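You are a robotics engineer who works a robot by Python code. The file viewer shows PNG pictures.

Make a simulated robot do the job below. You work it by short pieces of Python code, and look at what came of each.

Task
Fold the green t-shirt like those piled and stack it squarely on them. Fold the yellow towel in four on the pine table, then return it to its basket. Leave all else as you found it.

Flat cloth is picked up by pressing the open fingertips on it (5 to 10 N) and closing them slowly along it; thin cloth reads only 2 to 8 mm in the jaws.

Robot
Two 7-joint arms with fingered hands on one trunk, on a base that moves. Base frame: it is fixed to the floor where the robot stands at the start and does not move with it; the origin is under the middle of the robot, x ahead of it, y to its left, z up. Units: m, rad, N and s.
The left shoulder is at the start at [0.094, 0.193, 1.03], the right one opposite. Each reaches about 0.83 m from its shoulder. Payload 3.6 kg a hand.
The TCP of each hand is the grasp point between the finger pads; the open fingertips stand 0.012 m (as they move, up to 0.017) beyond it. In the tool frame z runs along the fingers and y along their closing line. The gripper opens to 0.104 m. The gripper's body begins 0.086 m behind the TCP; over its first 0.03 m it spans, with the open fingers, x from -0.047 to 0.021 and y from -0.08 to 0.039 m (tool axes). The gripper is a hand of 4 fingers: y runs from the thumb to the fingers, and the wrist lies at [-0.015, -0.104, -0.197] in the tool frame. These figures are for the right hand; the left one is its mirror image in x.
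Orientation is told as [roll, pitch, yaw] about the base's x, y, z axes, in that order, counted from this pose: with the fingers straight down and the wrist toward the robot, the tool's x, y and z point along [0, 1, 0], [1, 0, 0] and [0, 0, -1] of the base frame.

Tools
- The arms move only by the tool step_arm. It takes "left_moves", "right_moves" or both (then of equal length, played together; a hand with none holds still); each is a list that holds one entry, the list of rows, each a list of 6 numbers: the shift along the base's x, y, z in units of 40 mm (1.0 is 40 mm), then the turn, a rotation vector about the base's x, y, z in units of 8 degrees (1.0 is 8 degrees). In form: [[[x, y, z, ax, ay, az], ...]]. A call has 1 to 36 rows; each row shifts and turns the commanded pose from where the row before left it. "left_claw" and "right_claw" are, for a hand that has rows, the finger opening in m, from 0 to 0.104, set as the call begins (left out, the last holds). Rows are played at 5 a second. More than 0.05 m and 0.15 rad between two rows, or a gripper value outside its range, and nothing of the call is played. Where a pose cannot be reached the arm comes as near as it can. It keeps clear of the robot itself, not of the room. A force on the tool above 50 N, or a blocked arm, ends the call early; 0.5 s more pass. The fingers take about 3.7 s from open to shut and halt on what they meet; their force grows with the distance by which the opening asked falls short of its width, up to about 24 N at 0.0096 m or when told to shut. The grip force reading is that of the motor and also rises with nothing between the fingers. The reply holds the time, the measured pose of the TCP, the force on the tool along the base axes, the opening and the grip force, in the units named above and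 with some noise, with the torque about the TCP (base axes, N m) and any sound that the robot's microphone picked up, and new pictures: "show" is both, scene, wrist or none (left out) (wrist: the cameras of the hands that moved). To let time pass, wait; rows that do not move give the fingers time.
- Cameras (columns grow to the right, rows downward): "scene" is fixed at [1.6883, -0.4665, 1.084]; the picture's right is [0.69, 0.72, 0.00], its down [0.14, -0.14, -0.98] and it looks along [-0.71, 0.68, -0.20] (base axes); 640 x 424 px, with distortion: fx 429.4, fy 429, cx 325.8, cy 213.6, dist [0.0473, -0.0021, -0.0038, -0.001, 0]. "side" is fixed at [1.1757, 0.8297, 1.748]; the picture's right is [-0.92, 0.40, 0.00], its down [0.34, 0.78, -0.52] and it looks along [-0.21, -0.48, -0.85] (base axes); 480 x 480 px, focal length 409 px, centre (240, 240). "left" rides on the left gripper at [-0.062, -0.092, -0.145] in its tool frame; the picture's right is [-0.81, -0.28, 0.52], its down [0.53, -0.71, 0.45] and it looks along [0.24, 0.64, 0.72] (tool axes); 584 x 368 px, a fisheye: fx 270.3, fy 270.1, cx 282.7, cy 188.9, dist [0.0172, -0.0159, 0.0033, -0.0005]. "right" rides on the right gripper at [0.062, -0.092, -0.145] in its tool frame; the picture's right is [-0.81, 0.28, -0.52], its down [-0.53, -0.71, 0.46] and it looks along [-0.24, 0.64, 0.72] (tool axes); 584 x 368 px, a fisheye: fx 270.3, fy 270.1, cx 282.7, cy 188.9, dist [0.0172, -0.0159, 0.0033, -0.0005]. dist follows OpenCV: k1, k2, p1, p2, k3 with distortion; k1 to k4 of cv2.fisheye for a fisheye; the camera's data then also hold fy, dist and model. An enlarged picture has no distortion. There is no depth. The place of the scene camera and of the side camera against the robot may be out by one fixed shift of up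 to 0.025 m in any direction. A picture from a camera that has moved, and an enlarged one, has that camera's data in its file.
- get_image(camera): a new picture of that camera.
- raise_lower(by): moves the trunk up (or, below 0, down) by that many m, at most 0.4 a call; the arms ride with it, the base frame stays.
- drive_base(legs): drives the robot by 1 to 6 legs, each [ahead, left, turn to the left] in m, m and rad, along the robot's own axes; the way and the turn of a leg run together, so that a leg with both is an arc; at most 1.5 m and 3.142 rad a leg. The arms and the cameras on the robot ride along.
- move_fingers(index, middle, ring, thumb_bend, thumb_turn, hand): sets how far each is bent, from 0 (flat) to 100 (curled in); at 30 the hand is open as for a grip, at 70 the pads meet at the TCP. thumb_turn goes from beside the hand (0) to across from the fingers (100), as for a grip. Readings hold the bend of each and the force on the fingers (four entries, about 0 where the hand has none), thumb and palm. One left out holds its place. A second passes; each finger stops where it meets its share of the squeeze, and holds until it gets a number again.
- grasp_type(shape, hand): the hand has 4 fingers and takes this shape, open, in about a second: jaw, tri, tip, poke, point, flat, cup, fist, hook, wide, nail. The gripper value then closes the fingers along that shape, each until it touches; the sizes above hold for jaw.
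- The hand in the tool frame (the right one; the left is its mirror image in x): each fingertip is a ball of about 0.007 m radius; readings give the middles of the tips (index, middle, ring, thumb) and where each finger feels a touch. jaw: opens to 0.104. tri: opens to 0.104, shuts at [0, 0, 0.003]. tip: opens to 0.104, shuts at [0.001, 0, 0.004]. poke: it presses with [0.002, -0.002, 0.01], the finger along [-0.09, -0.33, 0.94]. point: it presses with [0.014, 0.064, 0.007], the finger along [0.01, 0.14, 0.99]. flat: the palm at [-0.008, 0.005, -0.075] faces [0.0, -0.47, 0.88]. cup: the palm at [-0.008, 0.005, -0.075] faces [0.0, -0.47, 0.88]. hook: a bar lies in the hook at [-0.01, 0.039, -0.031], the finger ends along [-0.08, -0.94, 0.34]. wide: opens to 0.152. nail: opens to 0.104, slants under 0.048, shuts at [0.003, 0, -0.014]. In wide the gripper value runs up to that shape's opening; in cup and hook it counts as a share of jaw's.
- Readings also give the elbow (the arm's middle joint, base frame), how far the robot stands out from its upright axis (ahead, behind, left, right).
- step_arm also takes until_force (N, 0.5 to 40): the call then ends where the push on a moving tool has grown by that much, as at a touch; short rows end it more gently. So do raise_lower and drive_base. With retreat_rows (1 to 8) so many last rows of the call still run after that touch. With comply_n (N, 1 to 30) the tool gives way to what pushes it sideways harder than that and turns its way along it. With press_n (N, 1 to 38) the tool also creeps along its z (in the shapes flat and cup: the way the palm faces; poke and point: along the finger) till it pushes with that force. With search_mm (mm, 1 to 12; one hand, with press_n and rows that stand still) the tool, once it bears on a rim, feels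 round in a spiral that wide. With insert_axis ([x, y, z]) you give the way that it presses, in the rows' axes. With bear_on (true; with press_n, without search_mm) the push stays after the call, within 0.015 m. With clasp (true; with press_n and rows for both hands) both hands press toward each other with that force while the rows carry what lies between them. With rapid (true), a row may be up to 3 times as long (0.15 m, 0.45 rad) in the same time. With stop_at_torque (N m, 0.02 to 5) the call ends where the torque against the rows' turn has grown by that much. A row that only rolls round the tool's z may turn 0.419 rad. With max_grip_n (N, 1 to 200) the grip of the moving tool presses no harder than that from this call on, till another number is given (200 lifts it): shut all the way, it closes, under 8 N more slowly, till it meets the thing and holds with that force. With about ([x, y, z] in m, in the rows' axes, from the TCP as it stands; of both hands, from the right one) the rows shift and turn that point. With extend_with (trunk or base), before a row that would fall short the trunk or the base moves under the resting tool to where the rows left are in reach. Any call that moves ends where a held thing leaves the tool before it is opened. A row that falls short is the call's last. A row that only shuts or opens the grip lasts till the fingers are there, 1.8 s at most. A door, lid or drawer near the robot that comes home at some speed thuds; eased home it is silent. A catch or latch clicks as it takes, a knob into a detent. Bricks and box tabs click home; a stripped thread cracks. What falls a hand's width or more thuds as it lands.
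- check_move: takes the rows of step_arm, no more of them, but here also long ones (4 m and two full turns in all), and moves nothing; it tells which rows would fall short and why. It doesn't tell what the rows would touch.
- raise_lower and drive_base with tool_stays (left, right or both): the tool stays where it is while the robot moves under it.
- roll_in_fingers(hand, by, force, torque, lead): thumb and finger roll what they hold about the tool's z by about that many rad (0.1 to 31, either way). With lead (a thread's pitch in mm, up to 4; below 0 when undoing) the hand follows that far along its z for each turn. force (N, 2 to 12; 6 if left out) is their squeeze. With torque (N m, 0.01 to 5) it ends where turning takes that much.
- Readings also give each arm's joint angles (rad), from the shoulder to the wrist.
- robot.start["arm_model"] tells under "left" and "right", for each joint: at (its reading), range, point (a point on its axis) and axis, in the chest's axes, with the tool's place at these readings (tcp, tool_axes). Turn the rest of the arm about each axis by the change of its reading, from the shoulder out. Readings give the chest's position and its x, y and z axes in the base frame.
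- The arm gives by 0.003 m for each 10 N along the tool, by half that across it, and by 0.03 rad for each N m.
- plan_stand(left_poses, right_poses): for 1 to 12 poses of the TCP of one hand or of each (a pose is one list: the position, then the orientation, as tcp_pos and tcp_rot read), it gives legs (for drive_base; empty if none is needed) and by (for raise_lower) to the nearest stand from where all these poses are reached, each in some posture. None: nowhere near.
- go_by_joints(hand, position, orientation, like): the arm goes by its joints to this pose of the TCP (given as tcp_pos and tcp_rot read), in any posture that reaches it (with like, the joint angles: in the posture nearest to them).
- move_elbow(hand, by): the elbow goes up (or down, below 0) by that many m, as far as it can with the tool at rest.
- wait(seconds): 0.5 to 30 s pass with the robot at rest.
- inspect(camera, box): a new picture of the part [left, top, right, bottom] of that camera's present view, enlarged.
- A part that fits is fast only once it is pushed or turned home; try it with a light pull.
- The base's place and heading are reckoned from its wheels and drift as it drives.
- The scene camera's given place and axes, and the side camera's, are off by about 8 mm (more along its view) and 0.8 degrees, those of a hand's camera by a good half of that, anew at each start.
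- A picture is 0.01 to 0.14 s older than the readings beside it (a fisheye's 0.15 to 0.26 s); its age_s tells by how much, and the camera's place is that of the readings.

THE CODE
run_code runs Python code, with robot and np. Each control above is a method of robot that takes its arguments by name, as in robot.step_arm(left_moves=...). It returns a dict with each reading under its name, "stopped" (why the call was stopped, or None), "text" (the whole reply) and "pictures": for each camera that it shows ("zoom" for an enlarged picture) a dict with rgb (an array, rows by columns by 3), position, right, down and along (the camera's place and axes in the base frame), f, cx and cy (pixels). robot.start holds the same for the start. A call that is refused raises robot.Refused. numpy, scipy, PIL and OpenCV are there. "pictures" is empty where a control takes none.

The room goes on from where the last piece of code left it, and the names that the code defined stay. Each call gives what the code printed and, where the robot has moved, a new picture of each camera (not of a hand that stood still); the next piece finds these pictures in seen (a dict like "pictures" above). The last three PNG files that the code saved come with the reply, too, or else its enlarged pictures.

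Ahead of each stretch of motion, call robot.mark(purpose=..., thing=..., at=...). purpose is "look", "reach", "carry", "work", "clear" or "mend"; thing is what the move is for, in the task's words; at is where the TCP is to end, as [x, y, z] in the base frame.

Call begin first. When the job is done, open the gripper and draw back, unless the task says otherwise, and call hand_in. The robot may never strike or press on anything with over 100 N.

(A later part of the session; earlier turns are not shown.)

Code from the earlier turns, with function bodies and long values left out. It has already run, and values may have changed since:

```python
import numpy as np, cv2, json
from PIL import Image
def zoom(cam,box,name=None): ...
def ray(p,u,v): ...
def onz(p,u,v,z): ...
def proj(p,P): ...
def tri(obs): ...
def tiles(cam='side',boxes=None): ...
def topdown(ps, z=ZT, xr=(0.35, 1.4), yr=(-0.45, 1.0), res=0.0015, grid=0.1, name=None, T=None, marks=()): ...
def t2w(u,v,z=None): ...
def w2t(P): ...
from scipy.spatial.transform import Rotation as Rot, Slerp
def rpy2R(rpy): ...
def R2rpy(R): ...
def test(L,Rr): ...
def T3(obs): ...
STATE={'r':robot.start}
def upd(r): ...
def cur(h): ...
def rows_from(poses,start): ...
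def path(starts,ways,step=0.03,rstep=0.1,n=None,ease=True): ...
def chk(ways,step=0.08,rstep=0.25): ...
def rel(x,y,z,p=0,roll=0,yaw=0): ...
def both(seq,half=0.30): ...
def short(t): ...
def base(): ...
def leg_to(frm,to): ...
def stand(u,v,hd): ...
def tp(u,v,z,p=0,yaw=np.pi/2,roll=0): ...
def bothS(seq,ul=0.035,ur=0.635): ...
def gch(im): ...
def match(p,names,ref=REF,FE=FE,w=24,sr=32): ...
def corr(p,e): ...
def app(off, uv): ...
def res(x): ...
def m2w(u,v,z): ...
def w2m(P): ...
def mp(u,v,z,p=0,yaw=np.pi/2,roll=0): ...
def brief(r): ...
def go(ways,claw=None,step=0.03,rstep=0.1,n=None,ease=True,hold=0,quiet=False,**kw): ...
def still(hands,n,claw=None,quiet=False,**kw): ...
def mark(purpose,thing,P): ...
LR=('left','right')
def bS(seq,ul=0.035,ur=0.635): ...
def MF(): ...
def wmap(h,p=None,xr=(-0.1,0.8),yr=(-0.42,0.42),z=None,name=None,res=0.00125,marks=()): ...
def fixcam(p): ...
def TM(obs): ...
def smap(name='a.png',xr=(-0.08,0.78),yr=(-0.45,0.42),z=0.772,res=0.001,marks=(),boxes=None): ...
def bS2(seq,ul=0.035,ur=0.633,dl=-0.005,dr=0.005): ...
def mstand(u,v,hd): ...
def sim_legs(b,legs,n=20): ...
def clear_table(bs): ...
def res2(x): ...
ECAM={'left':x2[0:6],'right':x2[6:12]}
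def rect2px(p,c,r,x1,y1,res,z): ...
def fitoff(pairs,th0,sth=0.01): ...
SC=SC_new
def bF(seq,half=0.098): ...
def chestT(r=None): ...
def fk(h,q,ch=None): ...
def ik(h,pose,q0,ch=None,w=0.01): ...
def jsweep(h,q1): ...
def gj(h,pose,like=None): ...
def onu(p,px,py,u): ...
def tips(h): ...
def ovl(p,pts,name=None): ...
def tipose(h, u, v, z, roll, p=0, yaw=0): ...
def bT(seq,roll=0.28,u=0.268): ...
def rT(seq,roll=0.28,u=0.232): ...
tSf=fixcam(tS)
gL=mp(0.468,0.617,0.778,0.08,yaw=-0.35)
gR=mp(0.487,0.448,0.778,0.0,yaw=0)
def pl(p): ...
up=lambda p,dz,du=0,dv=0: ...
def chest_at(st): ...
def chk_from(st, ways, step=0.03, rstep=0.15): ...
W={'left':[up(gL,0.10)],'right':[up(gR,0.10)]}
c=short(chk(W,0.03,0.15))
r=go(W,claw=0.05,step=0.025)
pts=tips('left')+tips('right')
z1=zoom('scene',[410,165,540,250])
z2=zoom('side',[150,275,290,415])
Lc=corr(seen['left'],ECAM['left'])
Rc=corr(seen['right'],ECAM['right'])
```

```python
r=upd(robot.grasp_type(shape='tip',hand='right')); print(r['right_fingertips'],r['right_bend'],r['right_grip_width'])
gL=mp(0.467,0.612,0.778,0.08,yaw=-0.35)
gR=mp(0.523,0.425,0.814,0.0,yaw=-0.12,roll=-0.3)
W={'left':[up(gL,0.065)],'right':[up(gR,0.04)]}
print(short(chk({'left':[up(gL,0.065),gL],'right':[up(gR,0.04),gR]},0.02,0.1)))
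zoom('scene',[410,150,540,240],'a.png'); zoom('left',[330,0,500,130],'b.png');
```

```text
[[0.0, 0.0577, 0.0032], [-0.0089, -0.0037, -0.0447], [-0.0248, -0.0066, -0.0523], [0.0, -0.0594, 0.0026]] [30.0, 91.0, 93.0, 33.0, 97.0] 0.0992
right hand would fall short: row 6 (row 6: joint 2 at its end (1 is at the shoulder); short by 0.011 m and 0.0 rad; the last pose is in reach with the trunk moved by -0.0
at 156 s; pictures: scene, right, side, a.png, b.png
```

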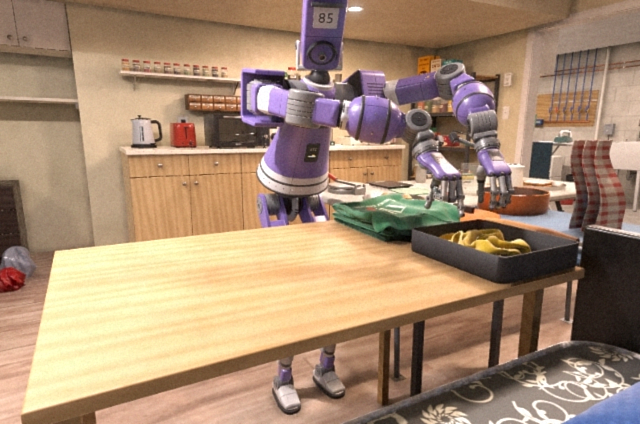

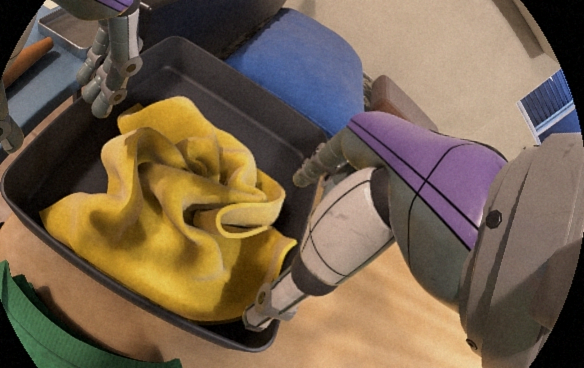

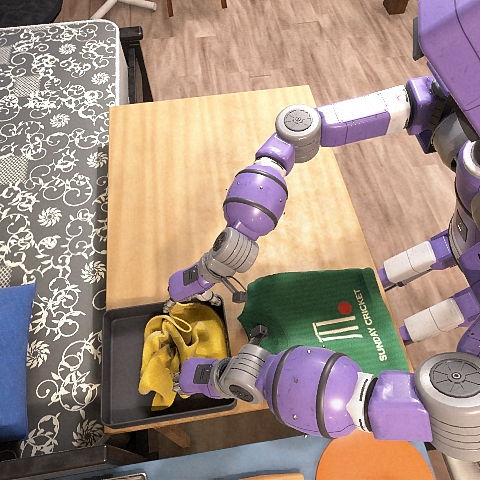

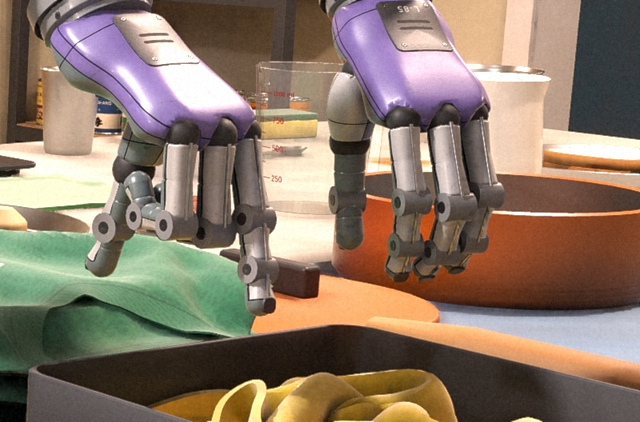

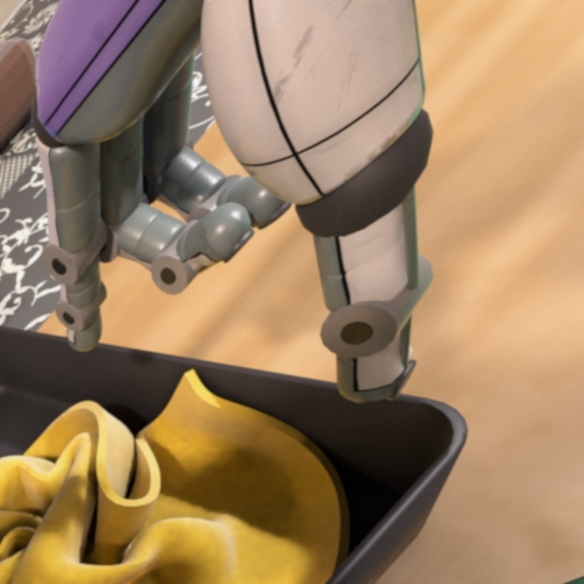

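```python
gL=mp(0.468,0.612,0.787,0.08,yaw=-0.15)
gR=mp(0.522,0.4245,0.814,-0.05,yaw=-0.1,roll=-0.1)
W={'left':[up(gL,0.06),gL],'right':[up(gR,0.04),gR]}
c=short(chk(W,0.015,0.1)); print(c); assert c.startswith('every')
mark('reach','yellow towel',m2w(0.495,0.52,0.8))
r=go({h:W[h][:1] for h in LR},claw={'left':0.044,'right':0.034},step=0.01,rstep=0.05,hold=4,quiet=True); print(r['left_grip_width'],r['right_grip_width'])
r=go({h:W[h][1:] for h in LR},step=0.008,ease=False,until_force=3)
zoom('left',[300,0,500,170],'a.png'); zoom('right',[0,80,180,260],'b.png');zoom('side',[150,275,290,415],'c.png');
```

```text
every row is in reach
0.0448 0.0328
t 161.4 stopped None chest [0.5649, 0.5848, 1.1733]
left M [0.4672 0.6117 0.7865] rot [0.0, 0.082, -0.419] F [-0.4, 0.0, 0.2] w 0.0448 g 0.0 ff [0.0, 0.0, 0.0, 0.0, 0.1, 0.0]
right M [0.5223 0.424  0.8139] rot [-0.103, -0.047, -0.368] F [0.7, -0.1, 0.4] w 0.0328 g 0.1 ff [0.0, 0.1, 0.0, 0.0, 0.1, 0.0]
at 161 s; pictures: scene, right, left, side, a.png, b.png, c.png
```

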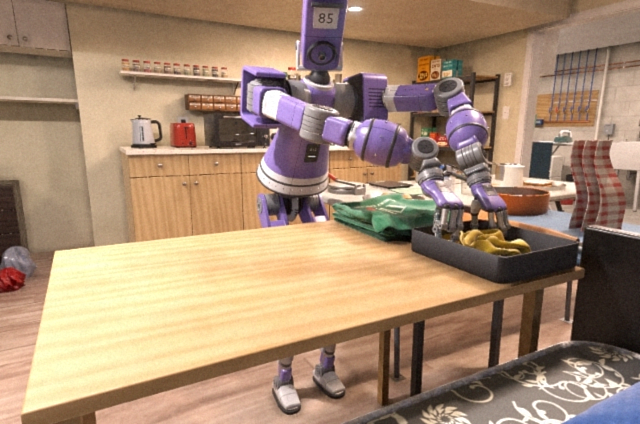

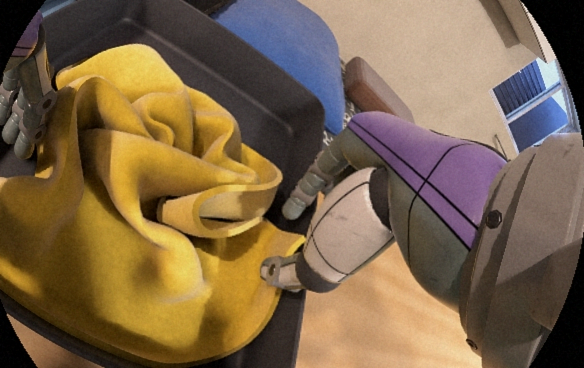

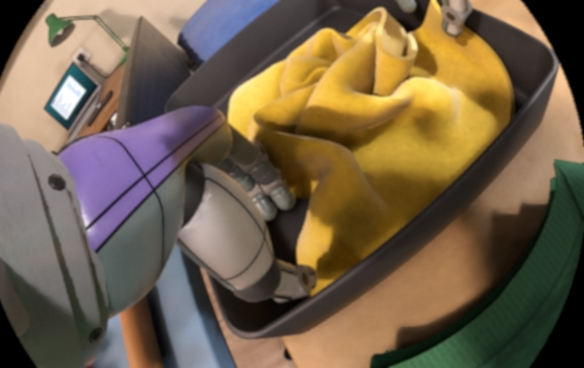

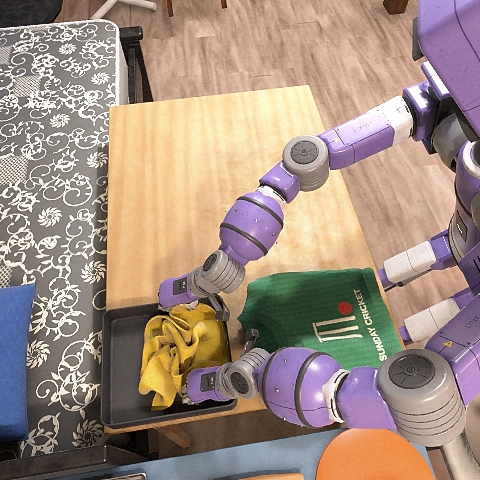

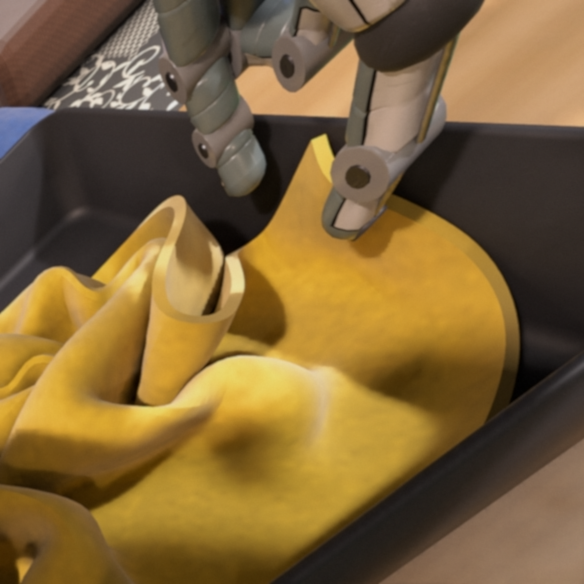

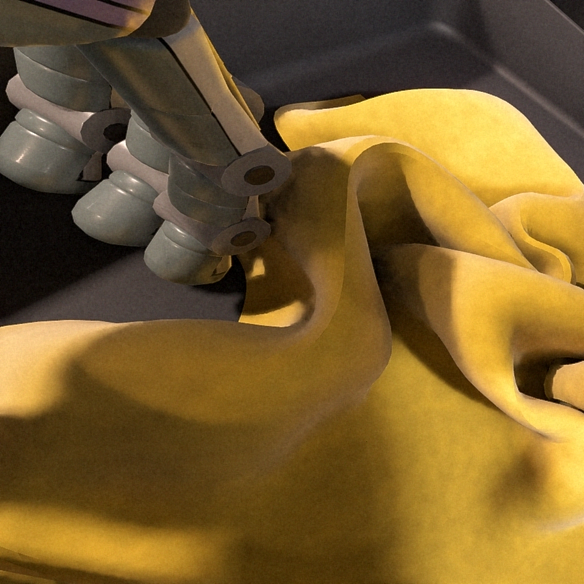

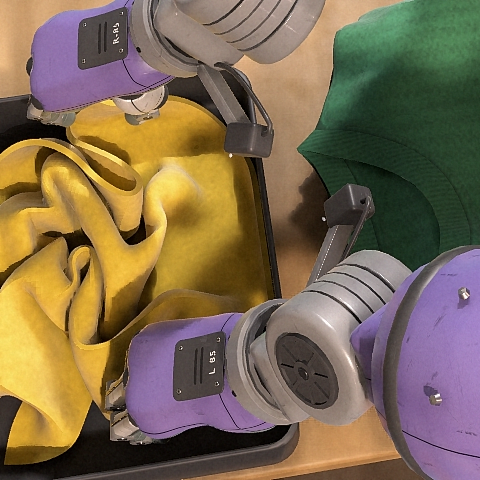

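```python
za=zoom('left',[300,0,500,170]); zb=zoom('right',[220,170,340,290],'a.png')
zac=corr(za,ECAM['left']); zbc=corr(zb,ECAM['right'])
im=zb['rgb'].copy()
for px,col in [((320,137),(255,0,0)),((295,180),(0,255,0)),((270,225),(0,0,255)),((235,255),(255,0,255))]:
    pp=np.array([onz(zac,*px,z) for z in np.arange(0.78,0.84,0.005)])
    uv=proj(zbc,pp)
    for (u,v),z in zip(uv,np.arange(0.78,0.84,0.005)):
        cv2.circle(im,(int(u),int(v)),2,col,-1)
        if abs(z*100-round(z*100))<0.01: cv2.putText(im,f'{z:.2f}'[2:],(int(u)+3,int(v)),0,0.35,col,1)
    print(px,[w2m(p).round(3)[:2] for p in pp[::2]])
Image.fromarray(im).save('a.png')
print([w2m(t).round(3) for t in tips('right')])
```

```text
(320, 137) [array([0.57 , 0.359]), array([0.558, 0.372]), array([0.546, 0.385]), array([0.534, 0.398]), array([0.522, 0.411]), array([0.51 , 0.424])]
(295, 180) [array([0.56 , 0.382]), array([0.549, 0.393]), array([0.537, 0.405]), array([0.526, 0.417]), array([0.514, 0.428]), array([0.503, 0.44 ])]
(270, 225) [array([0.549, 0.405]), array([0.538, 0.415]), array([0.528, 0.425]), array([0.517, 0.435]), array([0.506, 0.445]), array([0.495, 0.456])]
(235, 255) [array([0.549, 0.422]), array([0.539, 0.431]), array([0.528, 0.44 ]), array([0.517, 0.449]), array([0.506, 0.458]), array([0.496, 0.467])]
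[array([0.547, 0.421, 0.811]), array([0.516, 0.422, 0.861]), array([0.511, 0.406, 0.871]), array([0.498, 0.425, 0.809])]
at 161 s; pictures: a.png
```

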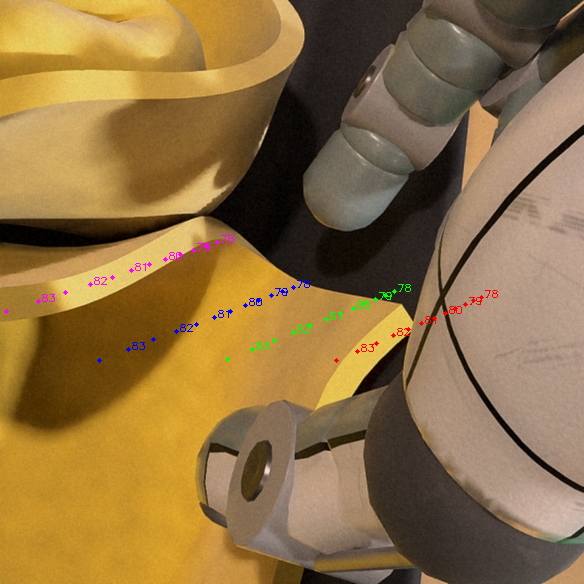

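```python
def polyd(uv,poly):
    poly=np.array(poly,float); d=[]
    for a,b in zip(poly[:-1],poly[1:]):
        t=np.clip(((uv-a)@(b-a))/((b-a)@(b-a)),0,1); d.append(np.linalg.norm(uv-(a+t[:,None]*(b-a)),axis=1))
    return np.min(d,0)
def trace(p0,pxs,others,zs=np.arange(0.765,0.84,0.001)):
    for px in pxs:
        pp=np.array([onz(p0,*px,z) for z in zs]); out=[]
        for p,poly in others:
            d=polyd(proj(p,pp),poly); i=d.argmin(); out.append((w2m(pp[i]).round(3),round(d[i],1)))
        print(px,out)
ADr=[(405,305),(350,297),(300,285),(250,250),(210,217)]; ADl=[(315,137),(295,180),(270,225),(245,247),(232,258)]
trace(tSf,[(208,41),(199,54),(188,65),(179,78),(180,92)],[(zbc,ADr),(zac,ADl)])
ABl=[(325,137),(340,165),(395,198),(450,225),(490,260),(515,310),(518,370)]
trace(tSf,[(215,45),(235,48),(260,43),(290,44),(330,55)],[(zac,ABl)])
print('index tip',TM([(zac,241,175),(zbc,343,197)]),'thumb',TM([(zac,343,220),(zbc,240,470)]))
```

```text
(208, 41) [(array([0.524, 0.415, 0.824]), np.float64(1.5)), (array([0.525, 0.412, 0.818]), np.float64(0.5))]
(199, 54) [(array([0.532, 0.416, 0.809]), np.float64(1.3)), (array([0.532, 0.413, 0.802]), np.float64(0.1))]
(188, 65) [(array([0.54 , 0.416, 0.795]), np.float64(1.0)), (array([0.541, 0.413, 0.788]), np.float64(0.7))]
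(179, 78) [(array([0.547, 0.42 , 0.786]), np.float64(1.2)), (array([0.548, 0.418, 0.781]), np.float64(0.3))]
(180, 92) [(array([0.547, 0.43 , 0.789]), np.float64(5.0)), (array([0.548, 0.427, 0.782]), np.float64(5.5))]
(215, 45) [(array([0.52 , 0.417, 0.823]), np.float64(16.6))]
(235, 48) [(array([0.508, 0.423, 0.827]), np.float64(0.2))]
(260, 43) [(array([0.495, 0.414, 0.808]), np.float64(0.7))]
(290, 44) [(array([0.477, 0.416, 0.804]), np.float64(0.7))]
(330, 55) [(array([0.454, 0.427, 0.805]), np.float64(0.2))]
index tip (array([0.5485, 0.4176, 0.8099]), [0.0004, 0.0004]) thumb (array([0.5003, 0.4234, 0.8057]), [0.0, 0.0])
at 161 s; pictures: none, as the robot has not moved
```

```python
gR=mp(0.520,0.4215,0.809,-0.05,yaw=-0.18,roll=-0.15)
c=short(chk({'right':[gR]},0.004,0.05)); print(c); assert c.startswith('every')
mark('work','yellow towel',gR[0])
r=go({'right':[gR]},step=0.004,rstep=0.04,ease=False,until_force=4)
r=still(['right'],7,claw=0.0); print(r['right_fingertips'])
zoom('left',[300,0,500,170],'a.png'); zoom('right',[220,170,340,290],'b.png');
```

```text
every row is in reach
t 162.5 stopped None chest [0.5648, 0.5848, 1.1734]
left M [0.4674 0.6116 0.7871] rot [0.0, 0.08, -0.421] F [0.1, 0.3, 0.5] w 0.0448 g 0.1 ff [0.0, 0.0, 0.1, 0.0, 0.1, 0.0]
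right M [0.5199 0.4224 0.8092] rot [-0.145, -0.051, -0.455] F [0.7, 0.1, 0.1] w 0.0328 g 0.1 ff [0.0, 0.1, 0.0, 0.1, 0.1, 0.0]
t 165.4 stopped None chest [0.5648, 0.5849, 1.1734]
left M [0.4673 0.6116 0.787 ] rot [0.0, 0.08, -0.421] F [0.0, 0.2, 0.5] w 0.0448 g 0.0 ff [0.0, 0.0, 0.0, 0.0, 0.0, 0.0]
right M [0.5199 0.4222 0.8095] rot [-0.145, -0.052, -0.456] F [1.0, 0.1, 0.0] w 0.0 g 23.9 ff [0.0, 0.0, 0.0, 0.0, 0.1, 0.0]
[[0.0046, -0.0085, -0.0011], [-0.009, -0.001, -0.0544], [-0.0246, -0.0062, -0.0638], [-0.0068, 0.0039, 0.0018]]
at 166 s; pictures: scene, right, side, a.png, b.png
```

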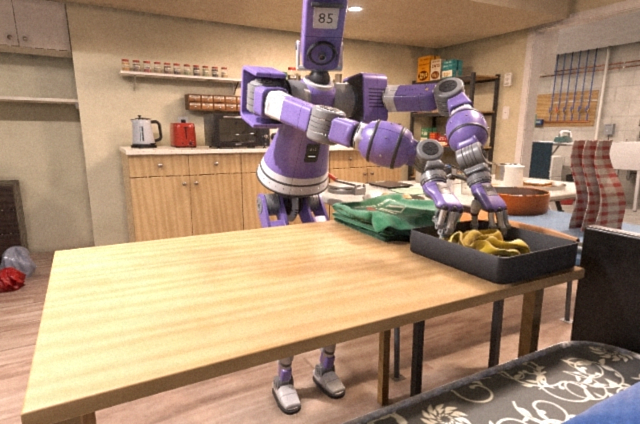

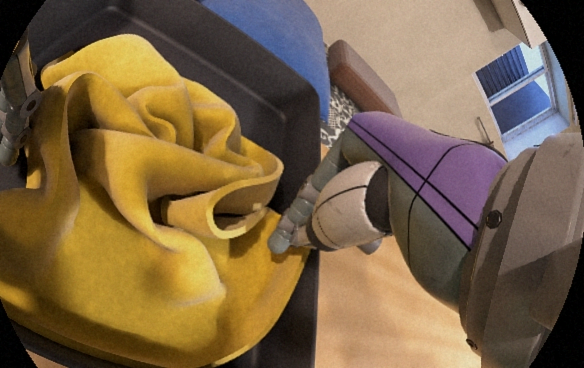

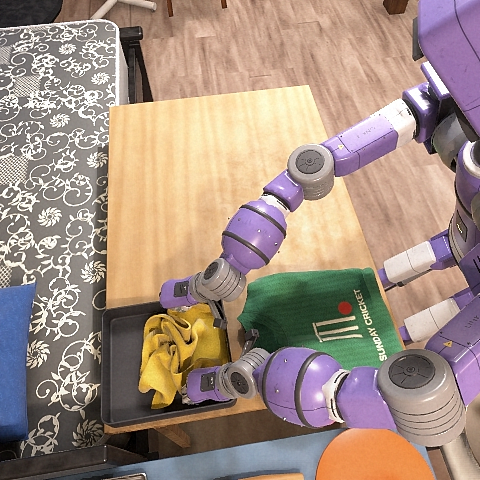

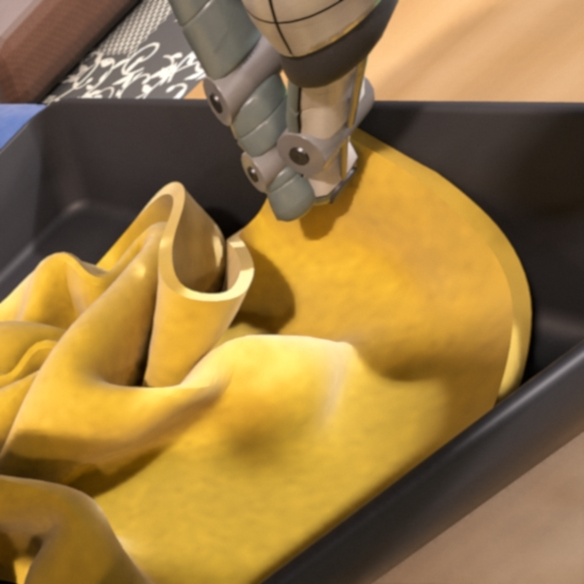

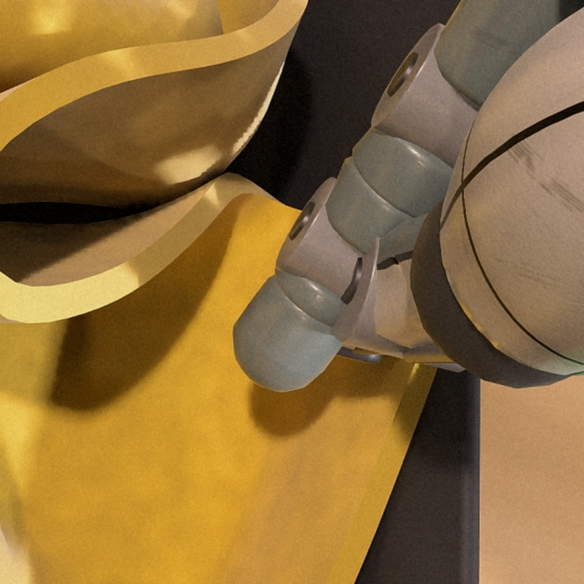

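```python
mark('mend','yellow towel',m2w(0.46,0.36,0.92))
W={'right':[mp(0.52,0.428,0.85,-0.05,yaw=-0.15,roll=-0.1),mp(0.46,0.36,0.92,-0.1,yaw=0,roll=0.3)]}
r=go(W,claw=0.03,step=0.018,quiet=True)
r=upd(robot.grasp_type(shape='jaw',hand='right'))
mark('work','yellow towel',gL[0])
r=still(['left'],6,press_n=6)
r=still(['left'],6,claw=0.0,press_n=6); print(r['left_fingertips'])
zoom('left',[220,140,380,320],'a.png'); zoom('right',[0,60,200,260],'b.png');
```

```text
t 171.7 stopped None chest [0.5644, 0.5848, 1.1734]
left M [0.4674 0.6121 0.7769] rot [-0.002, 0.075, -0.419] F [0.3, 0.7, 4.5] w 0.0448 g 0.1 ff [3.8, 0.5, 0.0, 0.1, 0.0, 0.0]
right M [0.4595 0.3602 0.9203] rot [0.3, -0.103, -0.274] F [0.8, -0.2, 0.1] w 0.0988 g 0.0 ff [0.0, 0.0, 0.0, 0.0, 0.0, 0.1]
t 175.9 stopped None chest [0.5644, 0.5848, 1.1734]
left M [0.4668 0.6119 0.7753] rot [-0.002, 0.078, -0.419] F [-0.4, 0.2, 6.1] w 0.0 g 24.1 ff [0.0, 0.0, 0.1, 0.0, 0.0, 0.1]
right M [0.4594 0.3602 0.9203] rot [0.3, -0.101, -0.274] F [0.7, -0.3, 0.2] w 0.0988 g 0.1 ff [0.1, 0.0, 0.0, 0.0, 0.0, 0.0]
[[-0.0049, -0.0027, 0.0027], [0.0102, -0.0004, 0.0042], [0.0272, -0.0002, 0.0002], [0.0032, -0.0007, 0.0012]]
at 176 s; pictures: scene, right, left, side, a.png, b.png
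```

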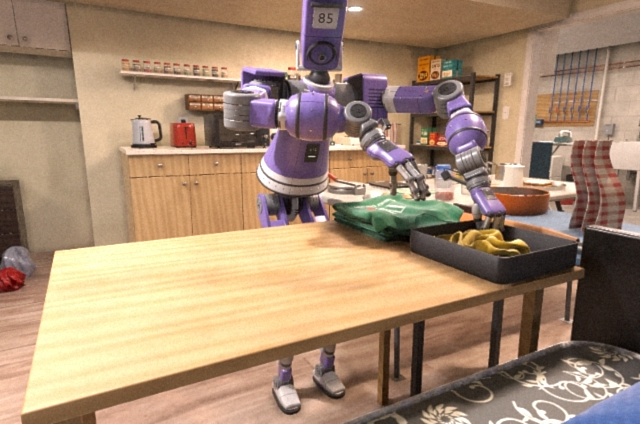

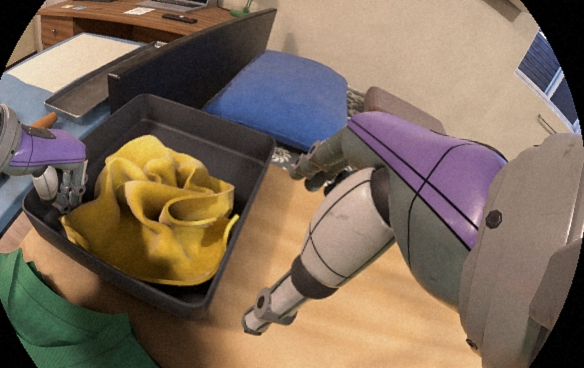

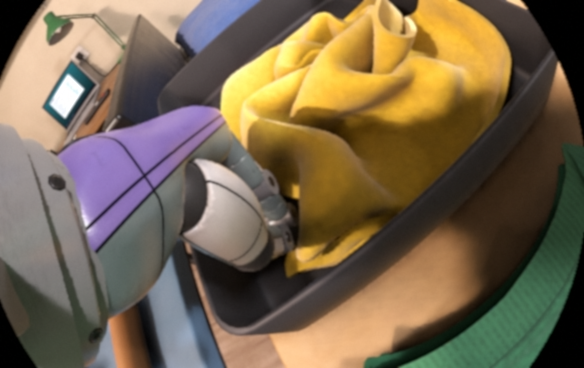

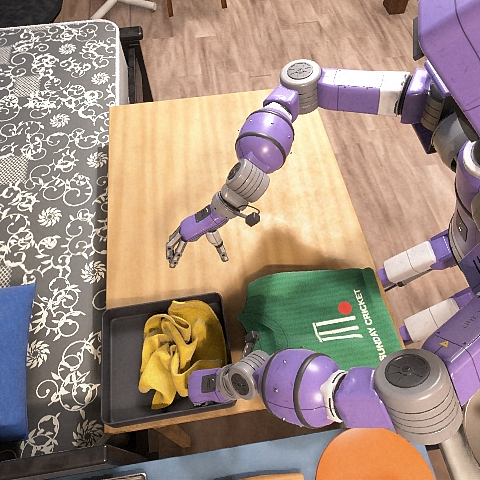

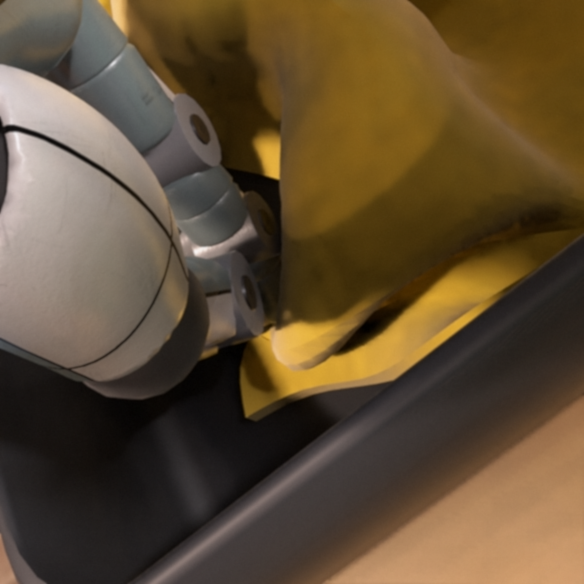

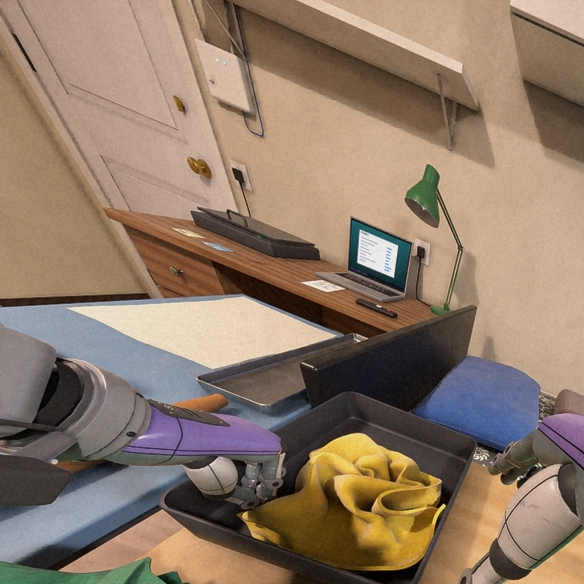

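```python
mark('mend','yellow towel',m2w(0.468,0.612,0.84))
r=go({'left':[mp(0.468,0.612,0.835,0.08,yaw=-0.15)]},step=0.015)
zoom('left',[200,100,520,340],'a.png'); zoom('right',[20,120,260,300],'b.png'); zoom('side',[125,292,245,412],'c.png');
```

```text
t 177.6 stopped None chest [0.5649, 0.5848, 1.1733]
left M [0.4672 0.6114 0.8316] rot [0.0, 0.08, -0.421] F [0.0, 0.2, 0.0] w 0.0 g 2.8 ff [0.1, 0.0, 0.1, 0.0, 0.0, 0.0]
right M [0.4599 0.3603 0.9201] rot [0.3, -0.101, -0.274] F [0.8, -0.3, 0.1] w 0.0988 g 0.1 ff [0.1, 0.0, 0.0, 0.0, 0.0, 0.0]
at 178 s; pictures: scene, left, side, a.png, b.png, c.png
```

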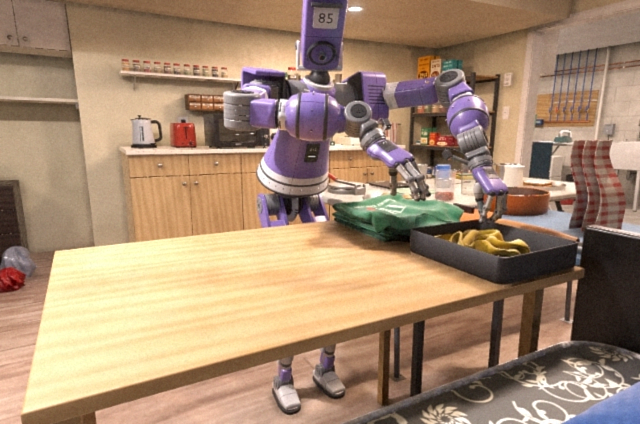

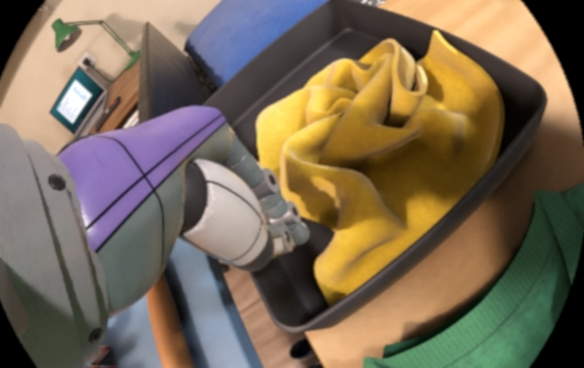

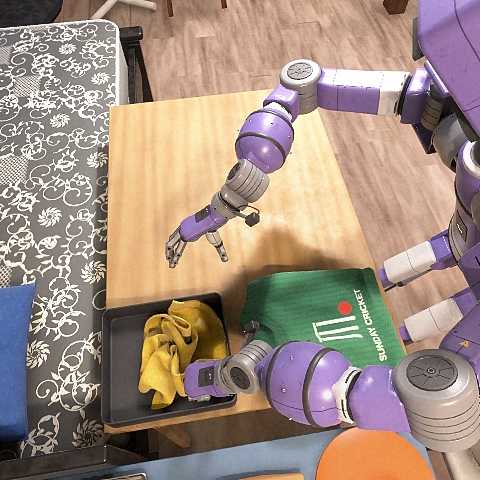

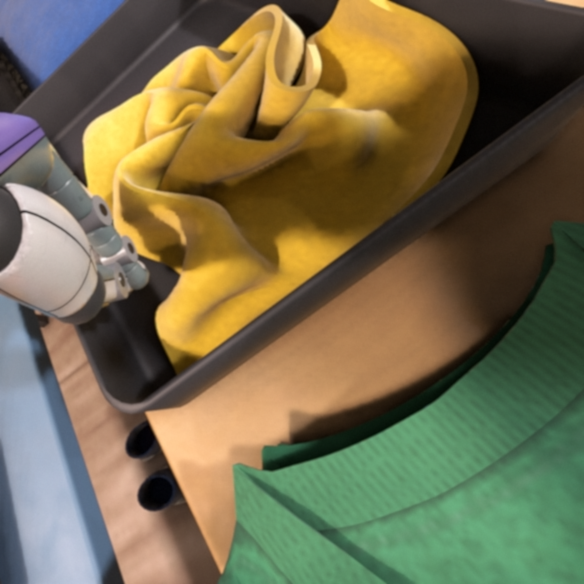

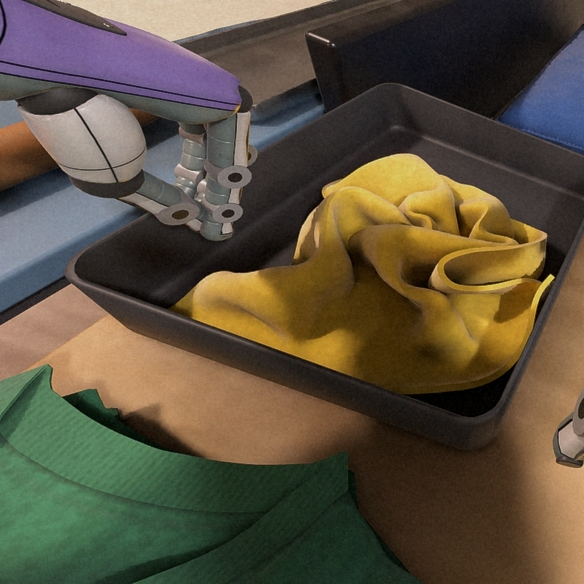

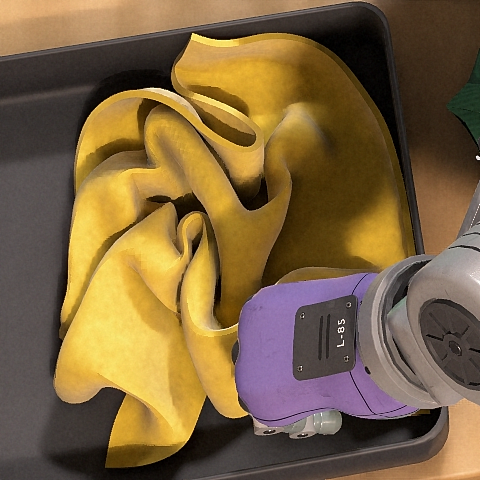

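```python
gL=mp(0.467,0.587,0.787,0.08,yaw=0.0)
mark('mend','yellow towel',gL[0])
r=go({'left':[up(gL,0.045)]},claw=0.046,step=0.008,rstep=0.05,hold=5,quiet=True); print(r['left_grip_width'])
r=go({'left':[gL]},step=0.008,ease=False,until_force=4)
r=still(['left'],5,press_n=6)
zoom('left',[220,140,380,320],'a.png')
r=still(['left'],6,claw=0.0,press_n=6); print(r['left_fingertips'])
zoom('left',[220,140,380,320],'b.png'); zoom('right',[20,120,200,280],'c.png');
```

```text
0.0456
t 182.2 stopped None chest [0.5646, 0.5849, 1.1743]
left M [0.4674 0.5874 0.7873] rot [0.0, 0.08, -0.272] F [-0.2, 0.5, 0.5] w 0.0456 g 0.1 ff [0.0, 0.0, 0.0, 0.1, 0.0, 0.0]
right M [0.4599 0.3603 0.9204] rot [0.3, -0.101, -0.274] F [0.7, -0.3, 0.0] w 0.0988 g 0.0 ff [0.0, 0.1, 0.0, 0.1, 0.0, 0.0]
t 183.7 stopped None chest [0.5643, 0.5848, 1.1742]
left M [0.4671 0.587  0.7793] rot [-0.002, 0.075, -0.274] F [0.1, 0.1, 4.2] w 0.0464 g 0.1 ff [0.1, 0.1, 0.0, 0.0, 0.1, 0.1]
right M [0.4596 0.3602 0.9202] rot [0.3, -0.101, -0.274] F [0.5, -0.4, 0.0] w 0.0988 g 0.0 ff [0.0, 0.1, 0.0, 0.0, 0.1, 0.0]
t 187.0 stopped None chest [0.5641, 0.5849, 1.1742]
left M [0.4666 0.5868 0.7785] rot [0.0, 0.079, -0.274] F [-0.9, 0.8, 5.2] w 0.0 g 23.8 ff [0.0, 0.0, 0.0, 0.0, 0.0, 0.0]
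right M [0.4594 0.3603 0.9204] rot [0.3, -0.103, -0.274] F [0.5, -0.2, 0.0] w 0.0988 g 0.0 ff [0.0, 0.0, 0.0, 0.0, 0.0, 0.0]
[[-0.0062, 0.0047, 0.0044], [0.0108, 0.0057, 0.0031], [0.0274, -0.0001, 0.0009], [0.0008, -0.0102, 0.0039]]
at 187 s; pictures: scene, left, side, a.png, b.png, c.png
```

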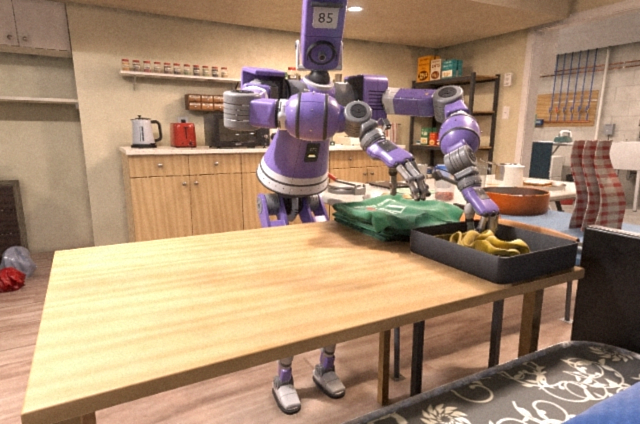

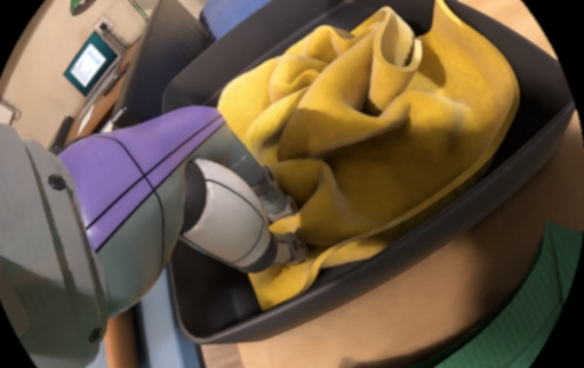

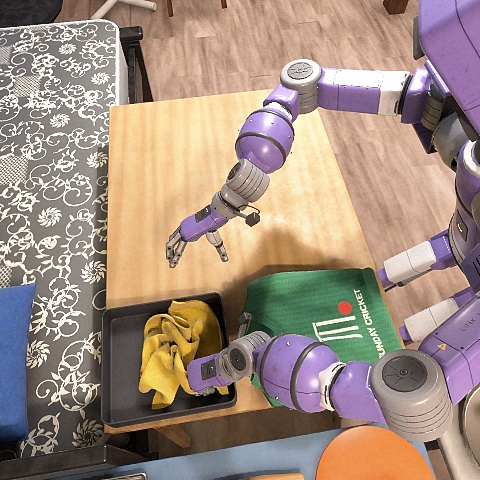

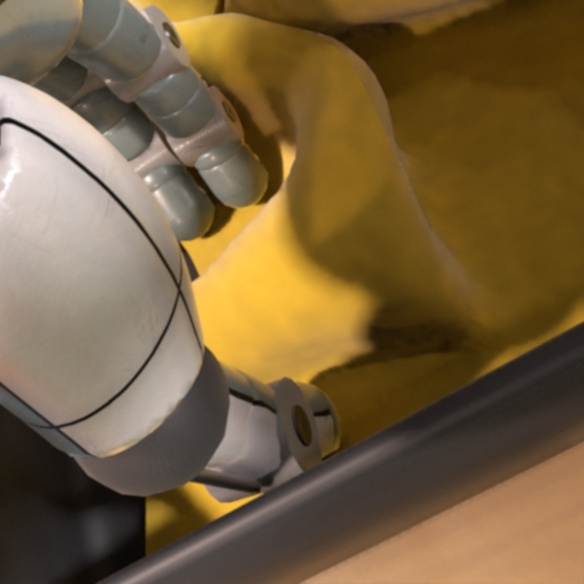

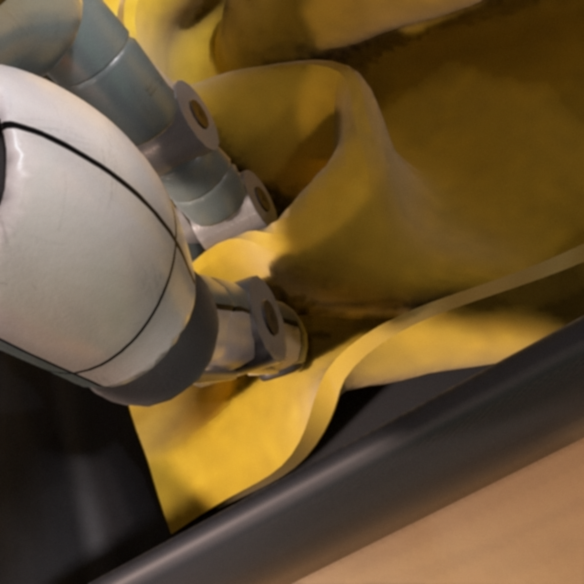

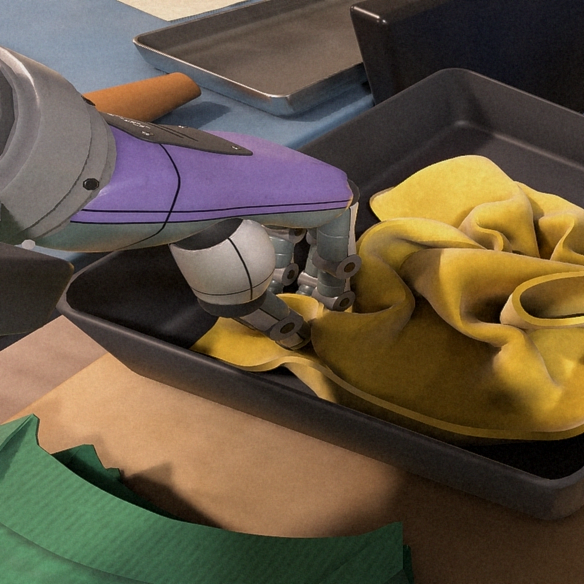

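```python
W={'left':[mp(0.47,0.585,0.86,0.05,yaw=0),mp(0.485,0.575,1.0,-0.15,yaw=0),mp(0.49,0.57,1.13,-0.35,yaw=0)]}
c=short(chk(W,0.03,0.1)); print(c); assert c.startswith('every')
mark('carry','yellow towel',W['left'][-1][0])
r=go(W,step=0.022)
zc=zoom('scene',[380,60,600,290],'a.png'); zs=zoom('side',[110,270,300,460],'b.png'); zr=zoom('right',[20,0,300,280],'c.png')
```

```text
every row is in reach
t 191.4 stopped None chest [0.5648, 0.5848, 1.1735]
left M [0.4896 0.5706 1.1276] rot [0.002, -0.346, -0.271] F [-0.4, 0.5, -0.1] w 0.0 g 23.7 ff [0.0, 0.0, 0.0, 0.1, 0.0, 0.1]
right M [0.4599 0.3603 0.92  ] rot [0.3, -0.101, -0.274] F [0.3, -0.6, 0.1] w 0.0988 g 0.1 ff [0.1, 0.0, 0.1, 0.0, 0.0, 0.0]
at 192 s; pictures: scene, left, side, a.png, b.png, c.png
```

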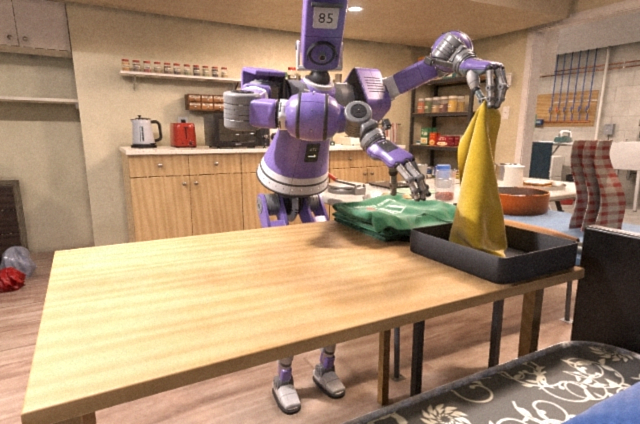

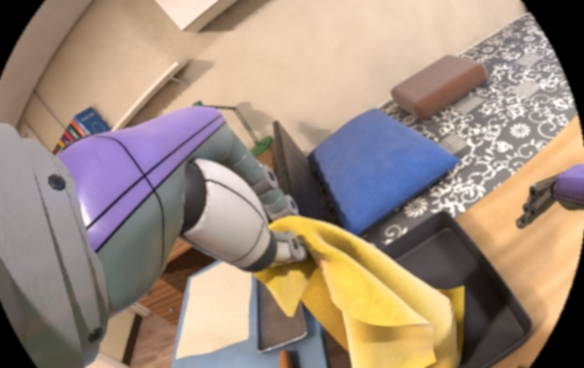

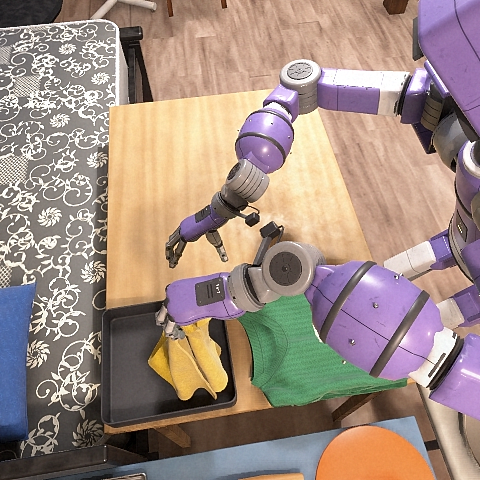

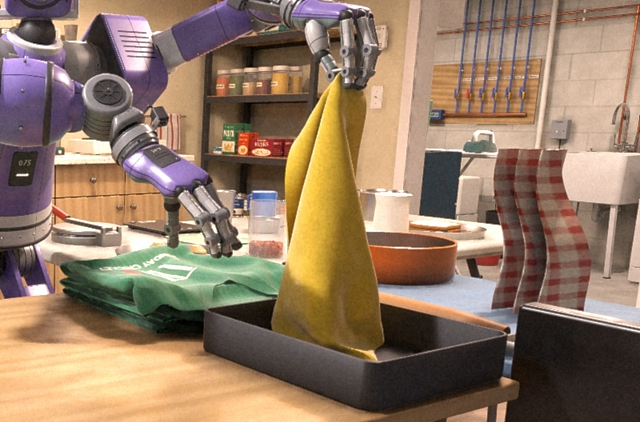

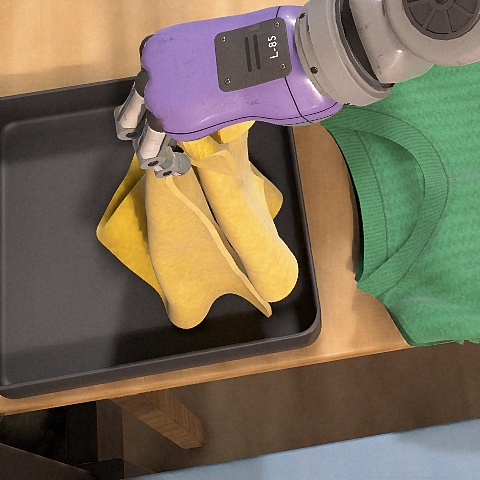

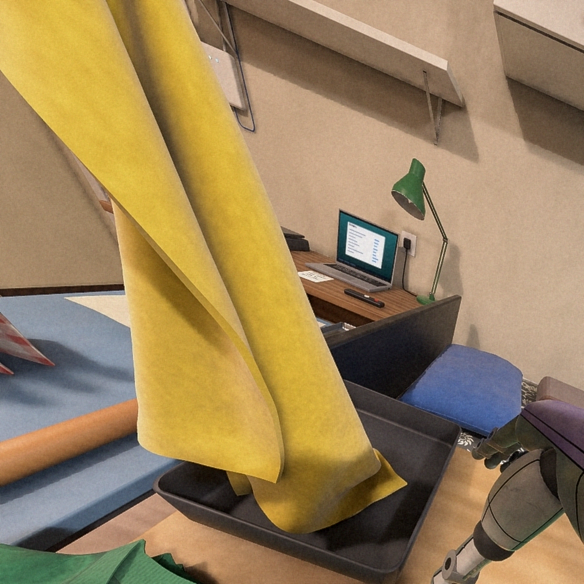

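```python
zl=zoom('left',[300,230,500,368],'a.png'); zlc=corr(zl,ECAM['left']); zrc=corr(zr,ECAM['right']); zsf=fixcam(zs); zcf=fixcam(zc)
Lc=corr(seen['left'],ECAM['left'])
print('A',TM([(Lc,436,362),(zrc,277,482)]))
print('D',TM([(zsf,97,235),(zrc,405,485),(Lc,464,287)]))
print('C',TM([(zsf,270,316),(zrc,240,495)]))
zr2=zoom('right',[60,60,220,220],'b.png'); zr2c=corr(zr2,ECAM['right'])
```

```text
A (array([0.4508, 0.5355, 0.8531]), [0.0016, 0.0016])
D (array([0.6277, 0.4664, 0.6561]), [0.0322, 0.0152, 0.0379])
C (array([0.4603, 0.6251, 0.76  ]), [0.0021, 0.0021])
at 196 s; pictures: a.png, b.png
```

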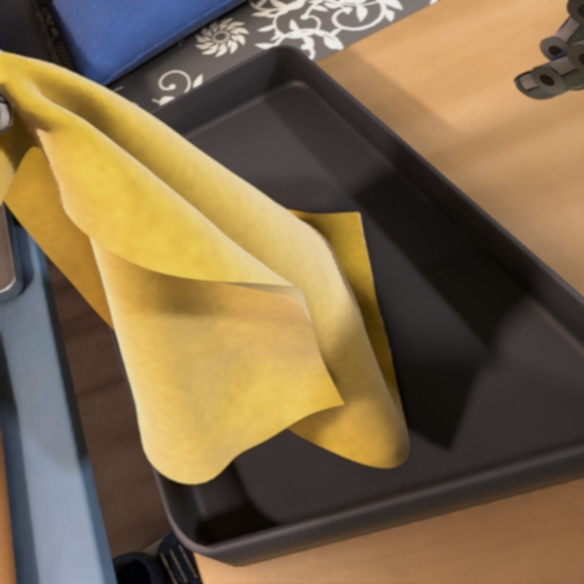

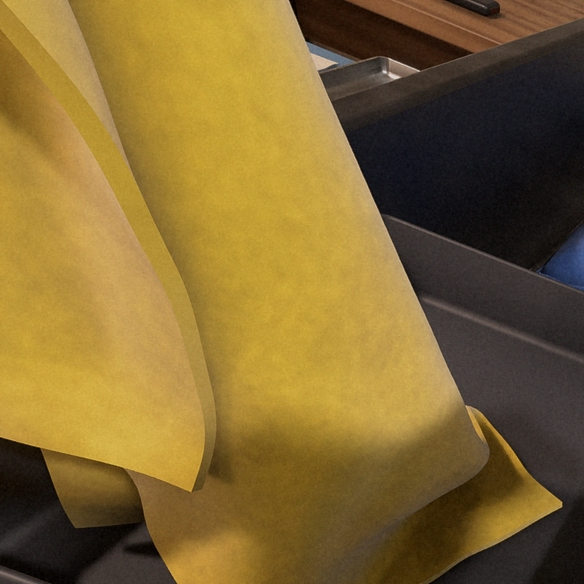

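```python
zl=zoom('left',[300,230,500,368]); zr=zoom('right',[40,20,240,220]); zs=zoom('side',[140,305,250,415]); zc=zoom('scene',[420,140,540,270])
zlc=corr(zl,ECAM['left']); zrc=corr(zr,ECAM['right']); zsf=fixcam(zs); zcf=fixcam(zc)
Image.fromarray(np.hstack([zl['rgb'],zr['rgb']])).save('a.png'); Image.fromarray(zs['rgb']).save('b.png'); Image.fromarray(zc['rgb']).save('c.png')
```

```text
at 196 s; pictures: a.png, b.png, c.png
```

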